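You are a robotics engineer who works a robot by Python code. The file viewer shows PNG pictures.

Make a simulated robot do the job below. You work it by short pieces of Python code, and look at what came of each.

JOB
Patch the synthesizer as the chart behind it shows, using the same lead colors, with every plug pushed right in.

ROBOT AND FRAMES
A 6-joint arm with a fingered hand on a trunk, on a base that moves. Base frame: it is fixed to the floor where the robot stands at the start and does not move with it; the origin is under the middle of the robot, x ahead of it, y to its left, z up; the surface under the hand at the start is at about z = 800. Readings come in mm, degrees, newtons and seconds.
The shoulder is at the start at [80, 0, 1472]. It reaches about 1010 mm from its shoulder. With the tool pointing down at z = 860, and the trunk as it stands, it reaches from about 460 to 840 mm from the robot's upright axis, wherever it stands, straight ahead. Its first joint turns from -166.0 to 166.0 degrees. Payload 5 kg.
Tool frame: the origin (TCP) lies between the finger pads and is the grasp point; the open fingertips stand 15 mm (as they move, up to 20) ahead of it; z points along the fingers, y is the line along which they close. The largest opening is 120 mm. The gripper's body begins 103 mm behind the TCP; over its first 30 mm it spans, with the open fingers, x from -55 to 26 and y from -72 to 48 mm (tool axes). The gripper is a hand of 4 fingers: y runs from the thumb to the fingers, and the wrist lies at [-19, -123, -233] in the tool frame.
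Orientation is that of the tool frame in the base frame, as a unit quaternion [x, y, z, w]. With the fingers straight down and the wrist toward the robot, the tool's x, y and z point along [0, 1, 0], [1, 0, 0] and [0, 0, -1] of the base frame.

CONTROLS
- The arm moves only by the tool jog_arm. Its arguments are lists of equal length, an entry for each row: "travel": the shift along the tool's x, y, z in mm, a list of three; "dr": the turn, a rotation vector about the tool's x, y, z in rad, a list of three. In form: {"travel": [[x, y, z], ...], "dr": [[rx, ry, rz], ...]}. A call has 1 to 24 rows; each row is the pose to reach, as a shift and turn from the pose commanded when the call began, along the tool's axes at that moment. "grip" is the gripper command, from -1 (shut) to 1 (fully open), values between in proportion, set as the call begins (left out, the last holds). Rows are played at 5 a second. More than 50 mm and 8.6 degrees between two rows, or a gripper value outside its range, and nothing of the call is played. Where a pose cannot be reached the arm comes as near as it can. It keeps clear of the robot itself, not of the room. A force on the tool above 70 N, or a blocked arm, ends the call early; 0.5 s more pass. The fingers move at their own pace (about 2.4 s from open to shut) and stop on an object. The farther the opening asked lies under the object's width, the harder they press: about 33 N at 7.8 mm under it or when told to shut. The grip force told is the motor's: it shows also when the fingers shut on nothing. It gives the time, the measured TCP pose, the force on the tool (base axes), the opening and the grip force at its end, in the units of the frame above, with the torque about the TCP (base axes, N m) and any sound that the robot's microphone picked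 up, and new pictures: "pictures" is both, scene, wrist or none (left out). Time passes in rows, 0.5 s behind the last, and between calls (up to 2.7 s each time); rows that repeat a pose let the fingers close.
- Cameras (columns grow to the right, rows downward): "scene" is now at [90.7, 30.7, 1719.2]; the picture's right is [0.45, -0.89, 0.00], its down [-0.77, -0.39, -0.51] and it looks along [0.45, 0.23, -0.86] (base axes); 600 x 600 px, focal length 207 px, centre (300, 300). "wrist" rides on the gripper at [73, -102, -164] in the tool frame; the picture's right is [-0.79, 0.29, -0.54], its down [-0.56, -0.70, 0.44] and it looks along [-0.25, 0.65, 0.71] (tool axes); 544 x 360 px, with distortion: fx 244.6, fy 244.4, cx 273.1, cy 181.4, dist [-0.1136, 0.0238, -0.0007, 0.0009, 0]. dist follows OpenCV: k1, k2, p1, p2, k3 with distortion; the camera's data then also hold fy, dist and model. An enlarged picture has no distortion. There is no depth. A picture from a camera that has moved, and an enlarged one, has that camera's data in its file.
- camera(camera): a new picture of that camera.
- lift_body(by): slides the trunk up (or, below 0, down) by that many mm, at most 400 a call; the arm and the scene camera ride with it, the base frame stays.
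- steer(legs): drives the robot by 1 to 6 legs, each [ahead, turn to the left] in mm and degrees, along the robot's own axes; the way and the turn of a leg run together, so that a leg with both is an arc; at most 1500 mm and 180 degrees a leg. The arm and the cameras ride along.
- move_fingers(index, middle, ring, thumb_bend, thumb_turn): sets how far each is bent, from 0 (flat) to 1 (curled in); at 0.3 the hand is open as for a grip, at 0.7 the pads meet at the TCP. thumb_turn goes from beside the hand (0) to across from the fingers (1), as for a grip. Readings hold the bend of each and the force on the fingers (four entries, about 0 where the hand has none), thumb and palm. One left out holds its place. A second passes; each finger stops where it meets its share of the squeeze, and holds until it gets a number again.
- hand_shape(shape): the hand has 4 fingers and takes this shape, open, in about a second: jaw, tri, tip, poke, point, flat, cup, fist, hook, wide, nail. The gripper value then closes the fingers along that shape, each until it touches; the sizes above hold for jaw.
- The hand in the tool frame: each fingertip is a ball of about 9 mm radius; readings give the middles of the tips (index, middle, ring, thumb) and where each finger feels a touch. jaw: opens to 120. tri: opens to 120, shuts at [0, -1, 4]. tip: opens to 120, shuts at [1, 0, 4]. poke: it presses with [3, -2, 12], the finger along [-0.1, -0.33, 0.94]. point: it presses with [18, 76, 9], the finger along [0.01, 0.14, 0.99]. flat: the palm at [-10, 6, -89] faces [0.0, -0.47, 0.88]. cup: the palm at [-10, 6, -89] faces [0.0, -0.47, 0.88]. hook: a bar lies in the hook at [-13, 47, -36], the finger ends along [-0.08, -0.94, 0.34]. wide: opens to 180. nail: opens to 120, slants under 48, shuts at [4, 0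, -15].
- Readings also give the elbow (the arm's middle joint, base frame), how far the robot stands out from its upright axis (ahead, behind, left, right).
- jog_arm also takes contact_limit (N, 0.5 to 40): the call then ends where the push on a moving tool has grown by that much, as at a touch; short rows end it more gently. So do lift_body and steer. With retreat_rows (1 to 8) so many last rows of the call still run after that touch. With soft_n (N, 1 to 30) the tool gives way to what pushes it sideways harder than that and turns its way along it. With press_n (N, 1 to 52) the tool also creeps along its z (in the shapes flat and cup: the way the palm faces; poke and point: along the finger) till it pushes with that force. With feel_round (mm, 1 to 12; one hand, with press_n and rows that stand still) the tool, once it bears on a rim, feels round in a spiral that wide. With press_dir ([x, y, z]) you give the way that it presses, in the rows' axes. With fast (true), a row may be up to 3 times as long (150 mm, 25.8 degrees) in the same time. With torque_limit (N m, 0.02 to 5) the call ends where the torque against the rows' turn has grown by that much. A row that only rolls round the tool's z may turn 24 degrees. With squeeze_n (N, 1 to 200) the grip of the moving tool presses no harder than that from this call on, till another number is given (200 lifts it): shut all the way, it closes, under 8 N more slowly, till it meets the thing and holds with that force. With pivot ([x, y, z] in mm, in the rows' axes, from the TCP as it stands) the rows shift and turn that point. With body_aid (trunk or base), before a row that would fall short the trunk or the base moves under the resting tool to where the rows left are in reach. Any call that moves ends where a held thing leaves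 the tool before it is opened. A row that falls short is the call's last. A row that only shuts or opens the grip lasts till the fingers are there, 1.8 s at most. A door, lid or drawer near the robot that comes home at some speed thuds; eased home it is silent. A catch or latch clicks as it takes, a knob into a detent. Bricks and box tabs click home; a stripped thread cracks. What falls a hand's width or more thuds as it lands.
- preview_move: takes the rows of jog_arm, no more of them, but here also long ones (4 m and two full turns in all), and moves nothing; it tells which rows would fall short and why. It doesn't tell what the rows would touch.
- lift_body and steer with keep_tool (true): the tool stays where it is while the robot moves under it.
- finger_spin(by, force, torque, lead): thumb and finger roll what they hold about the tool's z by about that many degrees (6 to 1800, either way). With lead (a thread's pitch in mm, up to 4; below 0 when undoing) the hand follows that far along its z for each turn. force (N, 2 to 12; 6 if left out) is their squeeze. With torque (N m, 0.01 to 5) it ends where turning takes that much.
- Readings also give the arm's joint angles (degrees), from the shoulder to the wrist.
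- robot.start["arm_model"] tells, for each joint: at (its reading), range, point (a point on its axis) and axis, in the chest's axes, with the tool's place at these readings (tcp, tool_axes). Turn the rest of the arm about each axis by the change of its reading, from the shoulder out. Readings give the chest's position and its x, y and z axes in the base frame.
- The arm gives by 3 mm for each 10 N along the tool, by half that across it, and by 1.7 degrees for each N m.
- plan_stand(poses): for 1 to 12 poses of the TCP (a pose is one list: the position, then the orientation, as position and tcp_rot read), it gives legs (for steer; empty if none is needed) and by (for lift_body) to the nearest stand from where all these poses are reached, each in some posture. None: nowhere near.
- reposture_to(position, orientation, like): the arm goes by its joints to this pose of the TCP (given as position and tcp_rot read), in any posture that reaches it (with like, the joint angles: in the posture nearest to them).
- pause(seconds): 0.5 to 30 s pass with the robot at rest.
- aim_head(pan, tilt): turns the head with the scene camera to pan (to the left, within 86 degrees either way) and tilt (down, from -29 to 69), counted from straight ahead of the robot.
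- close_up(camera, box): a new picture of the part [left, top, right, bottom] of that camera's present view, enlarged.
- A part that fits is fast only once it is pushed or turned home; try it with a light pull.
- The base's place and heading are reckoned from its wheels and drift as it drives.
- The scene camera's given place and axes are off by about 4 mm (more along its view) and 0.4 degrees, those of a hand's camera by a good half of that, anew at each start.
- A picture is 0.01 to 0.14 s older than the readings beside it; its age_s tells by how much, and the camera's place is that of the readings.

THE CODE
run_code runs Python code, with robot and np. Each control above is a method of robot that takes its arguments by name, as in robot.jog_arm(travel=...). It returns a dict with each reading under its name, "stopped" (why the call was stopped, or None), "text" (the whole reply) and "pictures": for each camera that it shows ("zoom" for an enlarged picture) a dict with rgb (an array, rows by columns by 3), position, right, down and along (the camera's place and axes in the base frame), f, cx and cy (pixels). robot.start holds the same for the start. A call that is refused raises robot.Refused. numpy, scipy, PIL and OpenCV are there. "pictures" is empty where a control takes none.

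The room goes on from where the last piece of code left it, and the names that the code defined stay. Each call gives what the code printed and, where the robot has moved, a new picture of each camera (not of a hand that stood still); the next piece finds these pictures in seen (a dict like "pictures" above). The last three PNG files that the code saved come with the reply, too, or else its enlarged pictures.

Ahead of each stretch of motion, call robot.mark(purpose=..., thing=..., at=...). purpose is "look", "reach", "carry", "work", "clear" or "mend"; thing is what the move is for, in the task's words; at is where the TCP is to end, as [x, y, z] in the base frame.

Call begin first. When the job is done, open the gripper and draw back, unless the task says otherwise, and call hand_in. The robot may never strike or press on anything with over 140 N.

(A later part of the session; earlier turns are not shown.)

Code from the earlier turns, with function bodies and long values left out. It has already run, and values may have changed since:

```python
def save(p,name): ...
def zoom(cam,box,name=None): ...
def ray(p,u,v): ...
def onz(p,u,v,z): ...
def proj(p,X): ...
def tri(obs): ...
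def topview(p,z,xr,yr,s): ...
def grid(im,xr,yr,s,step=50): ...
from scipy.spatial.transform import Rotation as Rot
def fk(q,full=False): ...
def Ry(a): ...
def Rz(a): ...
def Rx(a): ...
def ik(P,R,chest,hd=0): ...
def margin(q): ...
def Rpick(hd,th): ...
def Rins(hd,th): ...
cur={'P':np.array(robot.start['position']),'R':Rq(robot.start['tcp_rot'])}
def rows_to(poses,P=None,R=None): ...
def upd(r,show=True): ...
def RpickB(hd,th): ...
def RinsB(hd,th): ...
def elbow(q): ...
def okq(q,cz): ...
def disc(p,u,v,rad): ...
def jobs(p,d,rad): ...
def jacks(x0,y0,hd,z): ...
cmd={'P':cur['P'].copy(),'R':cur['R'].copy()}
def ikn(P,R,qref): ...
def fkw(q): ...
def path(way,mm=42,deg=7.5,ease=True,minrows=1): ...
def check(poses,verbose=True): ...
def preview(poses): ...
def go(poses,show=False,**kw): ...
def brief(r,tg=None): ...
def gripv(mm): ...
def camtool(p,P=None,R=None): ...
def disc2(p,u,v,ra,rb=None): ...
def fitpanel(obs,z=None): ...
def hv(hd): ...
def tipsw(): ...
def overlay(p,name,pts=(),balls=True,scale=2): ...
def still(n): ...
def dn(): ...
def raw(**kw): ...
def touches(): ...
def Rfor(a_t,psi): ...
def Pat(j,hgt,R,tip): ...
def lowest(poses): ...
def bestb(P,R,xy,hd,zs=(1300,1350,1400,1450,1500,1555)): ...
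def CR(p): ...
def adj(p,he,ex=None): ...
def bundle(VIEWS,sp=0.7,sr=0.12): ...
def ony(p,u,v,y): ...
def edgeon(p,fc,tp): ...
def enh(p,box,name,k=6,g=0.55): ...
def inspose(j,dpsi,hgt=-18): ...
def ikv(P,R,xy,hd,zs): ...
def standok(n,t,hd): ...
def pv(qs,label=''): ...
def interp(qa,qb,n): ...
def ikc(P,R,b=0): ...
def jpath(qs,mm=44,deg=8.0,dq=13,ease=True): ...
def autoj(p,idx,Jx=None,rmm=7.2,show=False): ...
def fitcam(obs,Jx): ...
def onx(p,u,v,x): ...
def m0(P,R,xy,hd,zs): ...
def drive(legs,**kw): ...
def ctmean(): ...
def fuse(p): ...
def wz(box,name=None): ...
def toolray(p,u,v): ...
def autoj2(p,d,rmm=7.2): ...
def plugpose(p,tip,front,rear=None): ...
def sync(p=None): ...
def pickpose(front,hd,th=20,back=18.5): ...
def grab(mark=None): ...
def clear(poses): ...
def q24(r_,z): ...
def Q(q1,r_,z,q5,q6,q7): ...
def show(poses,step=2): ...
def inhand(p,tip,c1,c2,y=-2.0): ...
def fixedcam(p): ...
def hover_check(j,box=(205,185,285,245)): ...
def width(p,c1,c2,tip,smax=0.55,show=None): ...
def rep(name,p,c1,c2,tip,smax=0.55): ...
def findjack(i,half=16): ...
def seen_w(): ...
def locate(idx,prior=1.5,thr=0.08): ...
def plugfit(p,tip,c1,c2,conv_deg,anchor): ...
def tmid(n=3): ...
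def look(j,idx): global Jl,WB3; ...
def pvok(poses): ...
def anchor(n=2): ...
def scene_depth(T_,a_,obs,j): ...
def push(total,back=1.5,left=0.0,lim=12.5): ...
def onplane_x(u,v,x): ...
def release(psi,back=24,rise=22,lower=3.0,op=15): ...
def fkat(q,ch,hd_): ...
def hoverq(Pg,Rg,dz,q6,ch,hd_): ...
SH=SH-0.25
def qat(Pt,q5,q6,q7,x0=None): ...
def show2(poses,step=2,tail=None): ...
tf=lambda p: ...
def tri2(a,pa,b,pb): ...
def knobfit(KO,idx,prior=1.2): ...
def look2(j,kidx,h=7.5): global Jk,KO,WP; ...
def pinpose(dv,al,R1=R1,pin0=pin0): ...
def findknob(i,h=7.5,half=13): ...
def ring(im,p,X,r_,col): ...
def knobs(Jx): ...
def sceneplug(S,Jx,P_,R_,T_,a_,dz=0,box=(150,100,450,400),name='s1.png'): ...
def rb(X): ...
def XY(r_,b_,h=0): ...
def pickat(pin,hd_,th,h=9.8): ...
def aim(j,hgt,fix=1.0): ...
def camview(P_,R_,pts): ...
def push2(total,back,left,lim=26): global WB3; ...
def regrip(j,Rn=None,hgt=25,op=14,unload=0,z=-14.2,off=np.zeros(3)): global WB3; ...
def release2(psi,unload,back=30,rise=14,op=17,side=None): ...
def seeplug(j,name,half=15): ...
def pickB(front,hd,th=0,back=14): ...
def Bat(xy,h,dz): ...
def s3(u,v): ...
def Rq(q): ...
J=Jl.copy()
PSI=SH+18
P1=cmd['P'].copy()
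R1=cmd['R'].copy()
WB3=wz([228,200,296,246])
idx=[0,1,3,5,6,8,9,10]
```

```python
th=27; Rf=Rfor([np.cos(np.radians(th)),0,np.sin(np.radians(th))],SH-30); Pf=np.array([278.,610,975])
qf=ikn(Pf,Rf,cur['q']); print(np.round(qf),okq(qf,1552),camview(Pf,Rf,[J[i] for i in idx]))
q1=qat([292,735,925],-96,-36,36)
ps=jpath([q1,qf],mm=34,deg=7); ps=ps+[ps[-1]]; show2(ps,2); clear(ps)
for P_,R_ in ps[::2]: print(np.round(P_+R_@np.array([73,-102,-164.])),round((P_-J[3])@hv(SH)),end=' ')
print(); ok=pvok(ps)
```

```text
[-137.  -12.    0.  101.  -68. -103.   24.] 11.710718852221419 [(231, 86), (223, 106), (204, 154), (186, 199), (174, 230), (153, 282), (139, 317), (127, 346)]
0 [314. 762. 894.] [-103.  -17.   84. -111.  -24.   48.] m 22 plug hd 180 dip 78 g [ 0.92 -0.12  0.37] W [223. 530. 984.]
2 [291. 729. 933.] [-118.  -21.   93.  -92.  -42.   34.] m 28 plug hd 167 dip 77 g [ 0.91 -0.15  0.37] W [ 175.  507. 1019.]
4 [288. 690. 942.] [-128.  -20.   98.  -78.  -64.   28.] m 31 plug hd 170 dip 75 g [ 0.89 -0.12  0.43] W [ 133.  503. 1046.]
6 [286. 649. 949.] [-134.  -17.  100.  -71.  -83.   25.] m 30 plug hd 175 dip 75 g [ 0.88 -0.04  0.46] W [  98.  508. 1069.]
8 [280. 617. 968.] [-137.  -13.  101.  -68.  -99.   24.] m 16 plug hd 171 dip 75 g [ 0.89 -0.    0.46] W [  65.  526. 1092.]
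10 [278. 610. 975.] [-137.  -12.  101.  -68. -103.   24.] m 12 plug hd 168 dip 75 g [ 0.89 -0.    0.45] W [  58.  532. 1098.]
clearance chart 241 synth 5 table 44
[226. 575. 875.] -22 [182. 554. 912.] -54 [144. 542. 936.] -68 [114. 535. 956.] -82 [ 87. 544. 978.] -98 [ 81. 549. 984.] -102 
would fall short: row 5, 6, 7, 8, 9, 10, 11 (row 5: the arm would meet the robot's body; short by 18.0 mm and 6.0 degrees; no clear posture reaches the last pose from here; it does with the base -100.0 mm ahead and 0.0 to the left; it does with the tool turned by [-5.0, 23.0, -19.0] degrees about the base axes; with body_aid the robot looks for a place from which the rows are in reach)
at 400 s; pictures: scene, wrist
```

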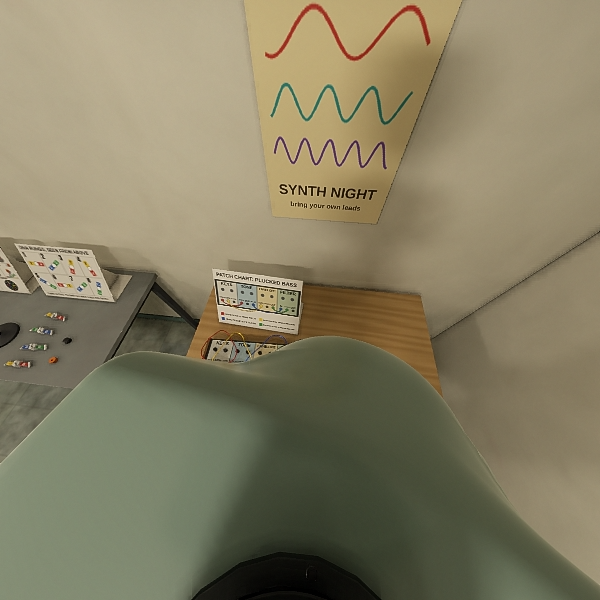

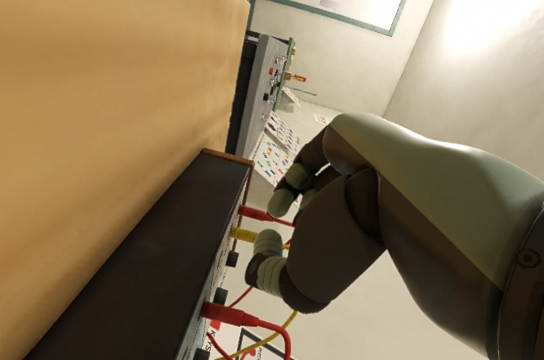

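```python
Rf=Rfor([np.cos(np.radians(th)),0,np.sin(np.radians(th))],SH-33); Pf=np.array([282.,775,980])
qf=ikn(Pf,Rf,cur['q']); print(np.round(qf),okq(qf,1552))
q1=qat([296,755,930],-96,-36,36)
ps=jpath([q1,qf],mm=34,deg=7); ps=ps+[ps[-1]]; show2(ps,1); clear(ps)
back=-300*hv(cur['hd']); print(camview(Pf+back,Rf,[J[i] for i in idx]))
print([round((P_-J[3])@hv(SH)) for P_,R_ in ps]); ok=pvok(ps); print(cur['r']['stands out'])
```

```text
[-121.    9.    0.   79.  -69.  -91.   20.] 7.620585583854853
0 [314. 766. 896.] [-103.  -17.   84. -111.  -24.   48.] m 22 plug hd 178 dip 78 g [ 0.92 -0.13  0.37] W [223. 534. 985.]
1 [296. 763. 924.] [-109.  -18.   89. -102.  -30.   41.] m 24 plug hd 167 dip 77 g [ 0.92 -0.16  0.35] W [ 199.  531. 1004.]
2 [302. 748. 928.] [-114.  -18.   90.  -93.  -40.   34.] m 25 plug hd 166 dip 77 g [ 0.92 -0.15  0.37] W [ 182.  529. 1013.]
3 [313. 741. 927.] [-116.  -16.   90.  -87.  -48.   30.] m 25 plug hd 166 dip 78 g [ 0.92 -0.13  0.38] W [ 168.  539. 1018.]
4 [316. 741. 929.] [-118.  -14.   90.  -81.  -56.   27.] m 23 plug hd 167 dip 77 g [ 0.91 -0.1   0.4 ] W [ 151.  559. 1027.]
5 [315. 745. 935.] [-120.  -10.   88.  -77.  -64.   24.] m 21 plug hd 168 dip 77 g [ 0.91 -0.08  0.42] W [ 131.  587. 1040.]
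6 [308. 752. 943.] [-121.   -5.   87.  -73.  -72.   22.] m 18 plug hd 169 dip 76 g [ 0.9  -0.05  0.43] W [ 110.  619. 1055.]
7 [299. 761. 955.] [-121.    0.   84.  -71.  -80.   21.] m 14 plug hd 168 dip 76 g [ 0.89 -0.03  0.45] W [  88.  654. 1073.]
8 [288. 770. 971.] [-121.    6.   81.  -69.  -87.   20.] m 10 plug hd 167 dip 75 g [ 0.89 -0.01  0.45] W [  68.  690. 1093.]
9 [282. 775. 980.] [-121.    9.   79.  -69.  -91.   20.] m 8 plug hd 165 dip 75 g [ 0.89 -0.    0.45] W [  58.  709. 1103.]
10 [282. 775. 980.] [-121.    9.   79.  -69.  -91.   20.] m 8 plug hd 165 dip 75 g [ 0.89 -0.    0.45] W [  58.  709. 1103.]
clearance chart 240 synth 8 table 46
[(210, 250), (204, 265), (192, 300), (181, 332), (174, 353), (162, 386), (154, 409), (148, 426)]
[-21, -39, -37, -30, -26, -26, -30, -36, -44, -48, -48]
every row is in reach
[296.0, 296.0, 479.0, 338.0]
at 400 s; pictures: scene, wrist
```

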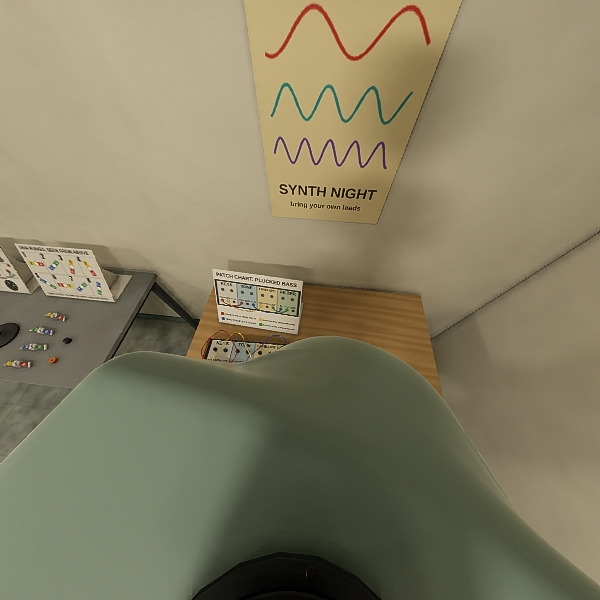

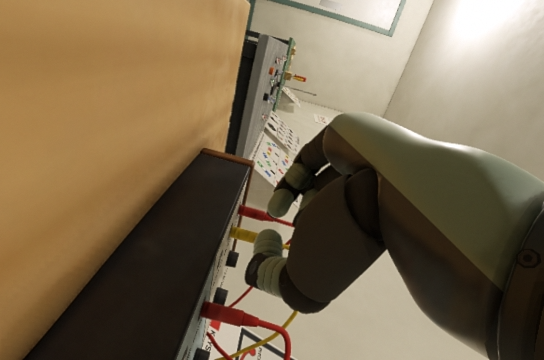

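```python
Rf=Rfor([np.cos(np.radians(th)),0,np.sin(np.radians(th))],SH+2); Pf=np.array([284.,752,985])
pp=path([(np.array([298.,755,925]),Rot.from_matrix([cmd['R'],cmd['R'],Rf]).mean().as_matrix()),(Pf,Rf)],mm=20,deg=5); show2(pp,1); clear(pp)
k=next(i for i,(P_,R_) in enumerate(pp) if P_[2]>935)+1
if pvok(pp):
    robot.mark(purpose='clear',thing='patched synthesizer',at=[float(v) for v in Pf-300*hv(cur['hd'])])
    r=go(pp[:k]); r=go(pp[k:],grip=1)
    if not r['stopped']:
        r=drive([[-300,0]])
        S=robot.camera(camera='scene')['pictures']['scene']; c=np.array([proj(S,J[i]) for i in (0,11)]); print(c)
        m=c.mean(0); SZ=zoom('scene',[int(m[0]-62),int(m[1]-75),int(m[0]+62),int(m[1]+49)]); enh(SZ,[0,0,600,600],'e1.png',2,0.7)
```

```text
0 [318. 765. 890.] [-103.  -17.   84. -107.  -23.   44.] m 21 plug hd -175 dip 78 g [ 0.91 -0.11  0.39] W [224. 537. 985.]
1 [308. 759. 905.] [-107.  -17.   88.  -94.  -28.   32.] m 23 plug hd -173 dip 78 g [ 0.91 -0.1   0.4 ] W [ 207.  536. 1004.]
2 [299. 755. 921.] [-111.  -18.   92.  -84.  -34.   23.] m 24 plug hd -170 dip 77 g [ 0.91 -0.08  0.41] W [ 191.  538. 1024.]
3 [293. 754. 939.] [-114.  -17.   96.  -76.  -41.   15.] m 25 plug hd -167 dip 77 g [ 0.9  -0.06  0.42] W [ 174.  545. 1048.]
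4 [288. 753. 957.] [-117.  -16.  100.  -70.  -48.   10.] m 25 plug hd -164 dip 76 g [ 0.9  -0.04  0.44] W [ 158.  554. 1072.]
5 [285. 752. 976.] [-119.  -15.  103.  -66.  -55.    5.] m 25 plug hd -161 dip 76 g [ 0.89 -0.01  0.45] W [ 144.  564. 1096.]
6 [284. 752. 985.] [-120.  -14.  104.  -65.  -58.    3.] m 24 plug hd -160 dip 75 g [ 0.89 -0.    0.45] W [ 138.  569. 1108.]
clearance chart 236 synth 2 table 45
every row is in reach
clock: 401.7; position: [292.0, 752.1, 939.8]; force: [-0.5, -0.2, 0.0]; wrist_torque: [-0.01, 0.03, 0.01]; opening: 14.1; gripper_force: 0.0; finger forces: [0.1, 0.1, 0.0, 0.0, 0.0, 0.0]; fingertips: [[3.6, 15.3, -14.4], [-10.4, -4.5, -56.7], [-33.0, -7.8, -64.8], [3.4, -16.7, -16.2]]; joint angles: [-115.1, -17.6, 0.0, 96.5, -76.1, -41.1, 15.6]; joints allow a turn about the tool's z of: [40.0, -200.0]
  err [-1.3  -1.7   0.74] [ 0.12 -0.04  0.12] chest z 1552.1
clock: 402.8; position: [281.1, 752.0, 986.6]; force: [-0.3, 0.3, 0.3]; wrist_torque: [0.0, -0.02, -0.01]; opening: 64.2; gripper_force: 0.1; finger forces: [0.1, 0.1, 0.1, 0.0, 0.0, 0.1]; fingertips: [[0.3, 43.2, 0.8], [-11.1, -4.0, -56.2], [-33.0, -7.8, -64.8], [1.1, -44.1, -0.5]]; joint angles: [-120.3, -14.2, 0.0, 104.3, -64.9, -58.3, 3.3]; joints allow a turn about the tool's z of: [20.0, -120.0]
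  err [-2.9  0.   1.6] [ 0.02 -0.02 -0.07] chest z 1552.1
clock: 404.9; position: [-19.7, 775.8, 987.2]; force: [-0.9, -0.5, 0.9]; wrist_torque: [0.02, -0.02, 0.0]; opening: 108.7; gripper_force: 0.2; finger forces: [0.0, 0.1, 0.0, 0.0, 0.0, 0.1]; fingertips: [[-0.1, 68.3, 3.3], [-11.1, -4.0, -56.2], [-33.0, -7.8, -64.8], [0.2, -68.9, 2.2]]; joint angles: [-120.4, -14.2, 0.0, 104.2, -65.1, -58.4, 3.5]
chest [-126.   348.2 1552. ] -4.450558315717857 n,l -30.36159999999999 369.025 [296.0, 296.0, 510.0, 338.0]
[[247.78 311.49]
 [321.63 316.97]]
at 405 s; pictures: scene, wrist, e1.png
```

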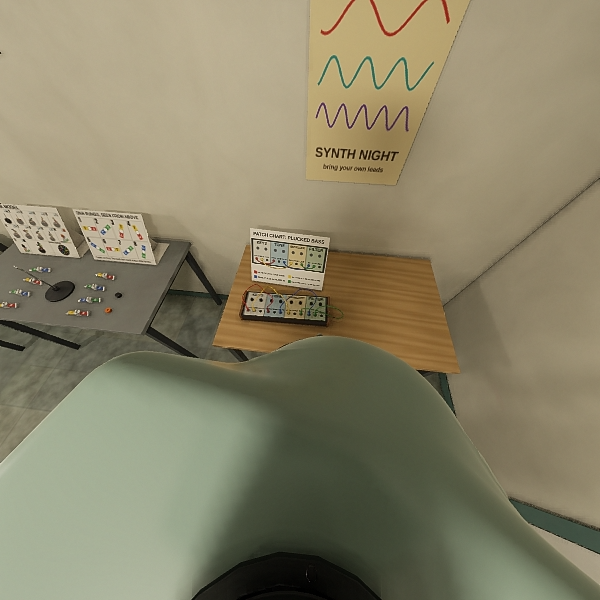

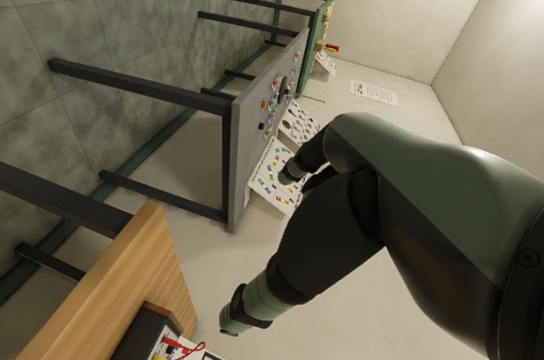

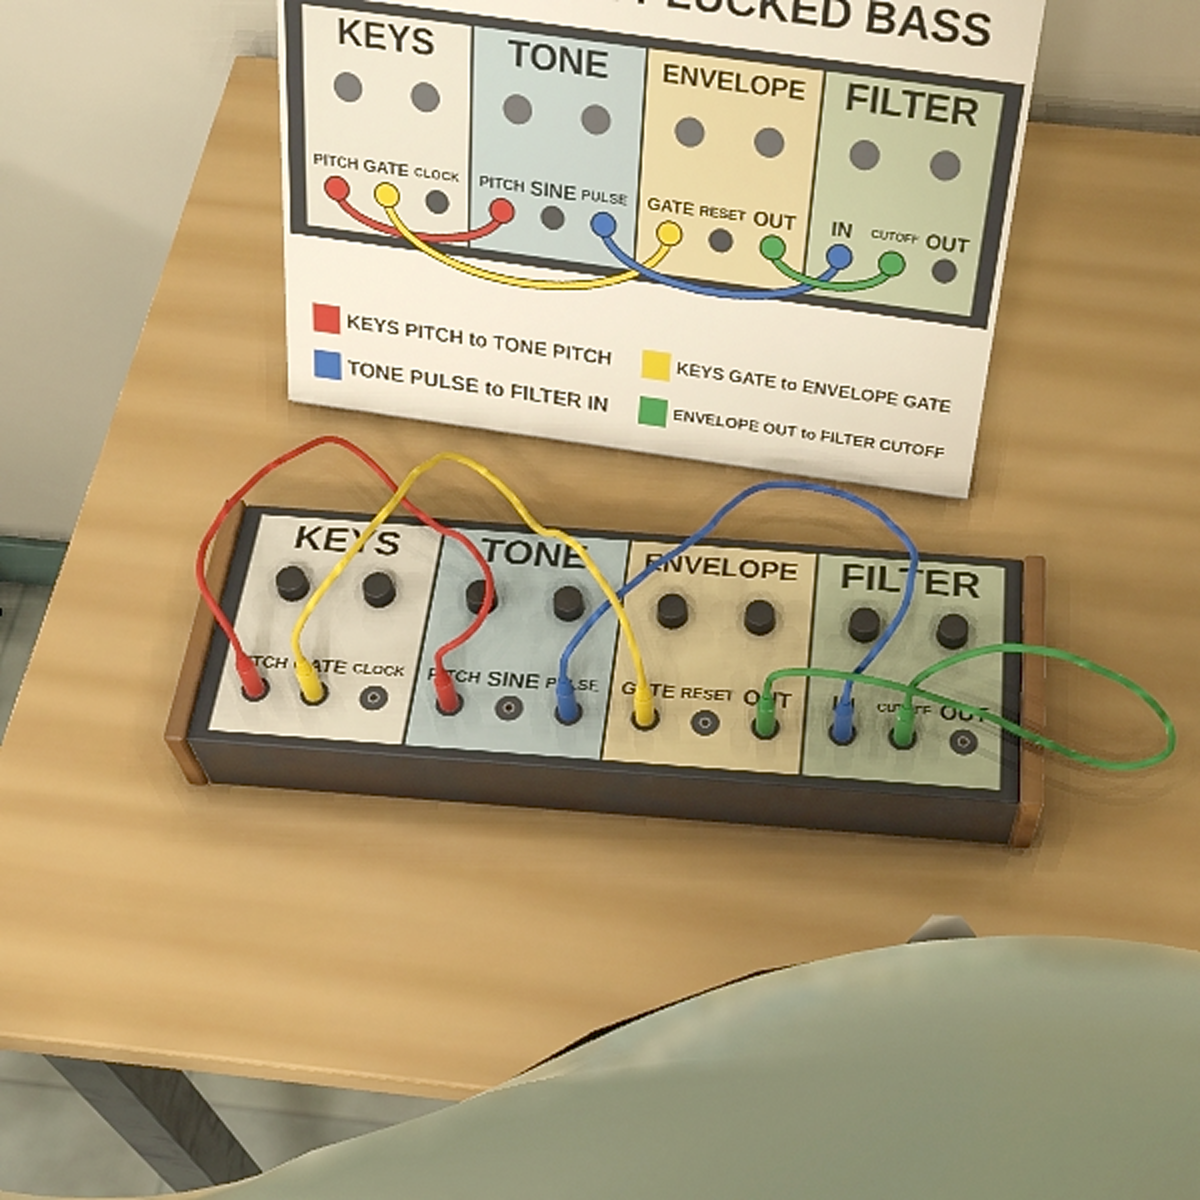

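```python
for n,(a,b) in enumerate([(0,3),(5,6),(8,10)]):
    c=(proj(S,J[a]+[0,0,15])+proj(S,J[b]+[0,0,15]))/2
    Z=zoom('scene',[int(c[0]-16),int(c[1]-16),int(c[0]+16),int(c[1]+16)]); enh(Z,[0,150,600,480],'e%d.png'%(n+1),2,0.7)
```

```text
at 409 s; pictures: e1.png, e2.png, e3.png
```

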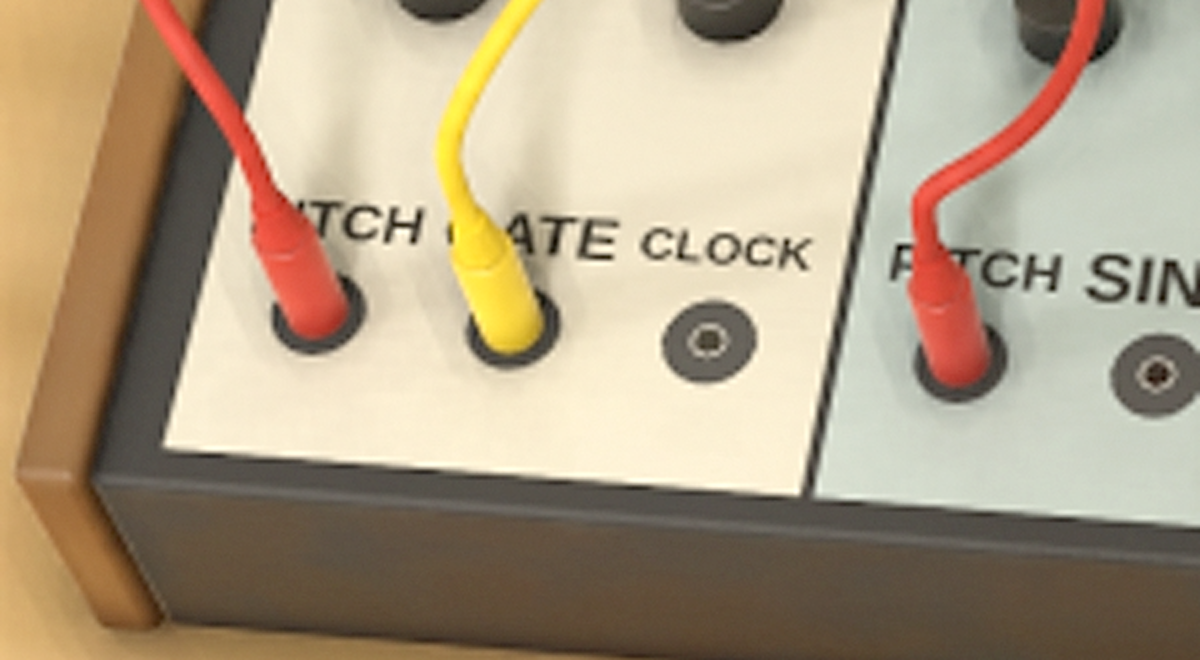

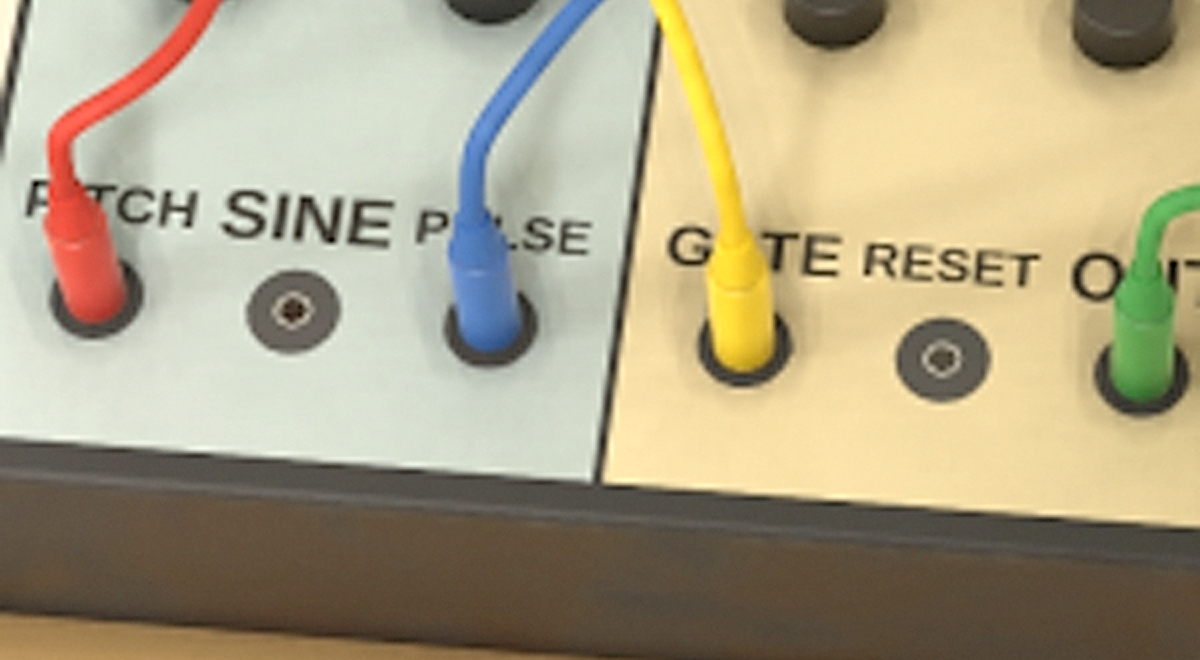

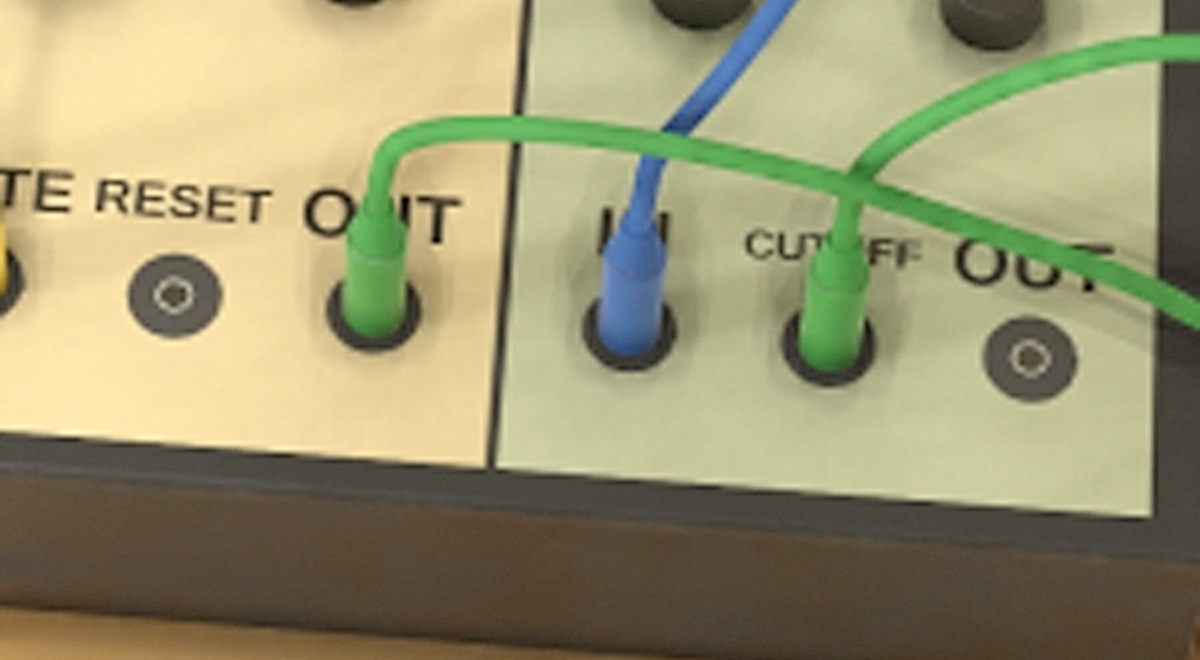

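Request:
hand_in()

```text
Handed in.
```

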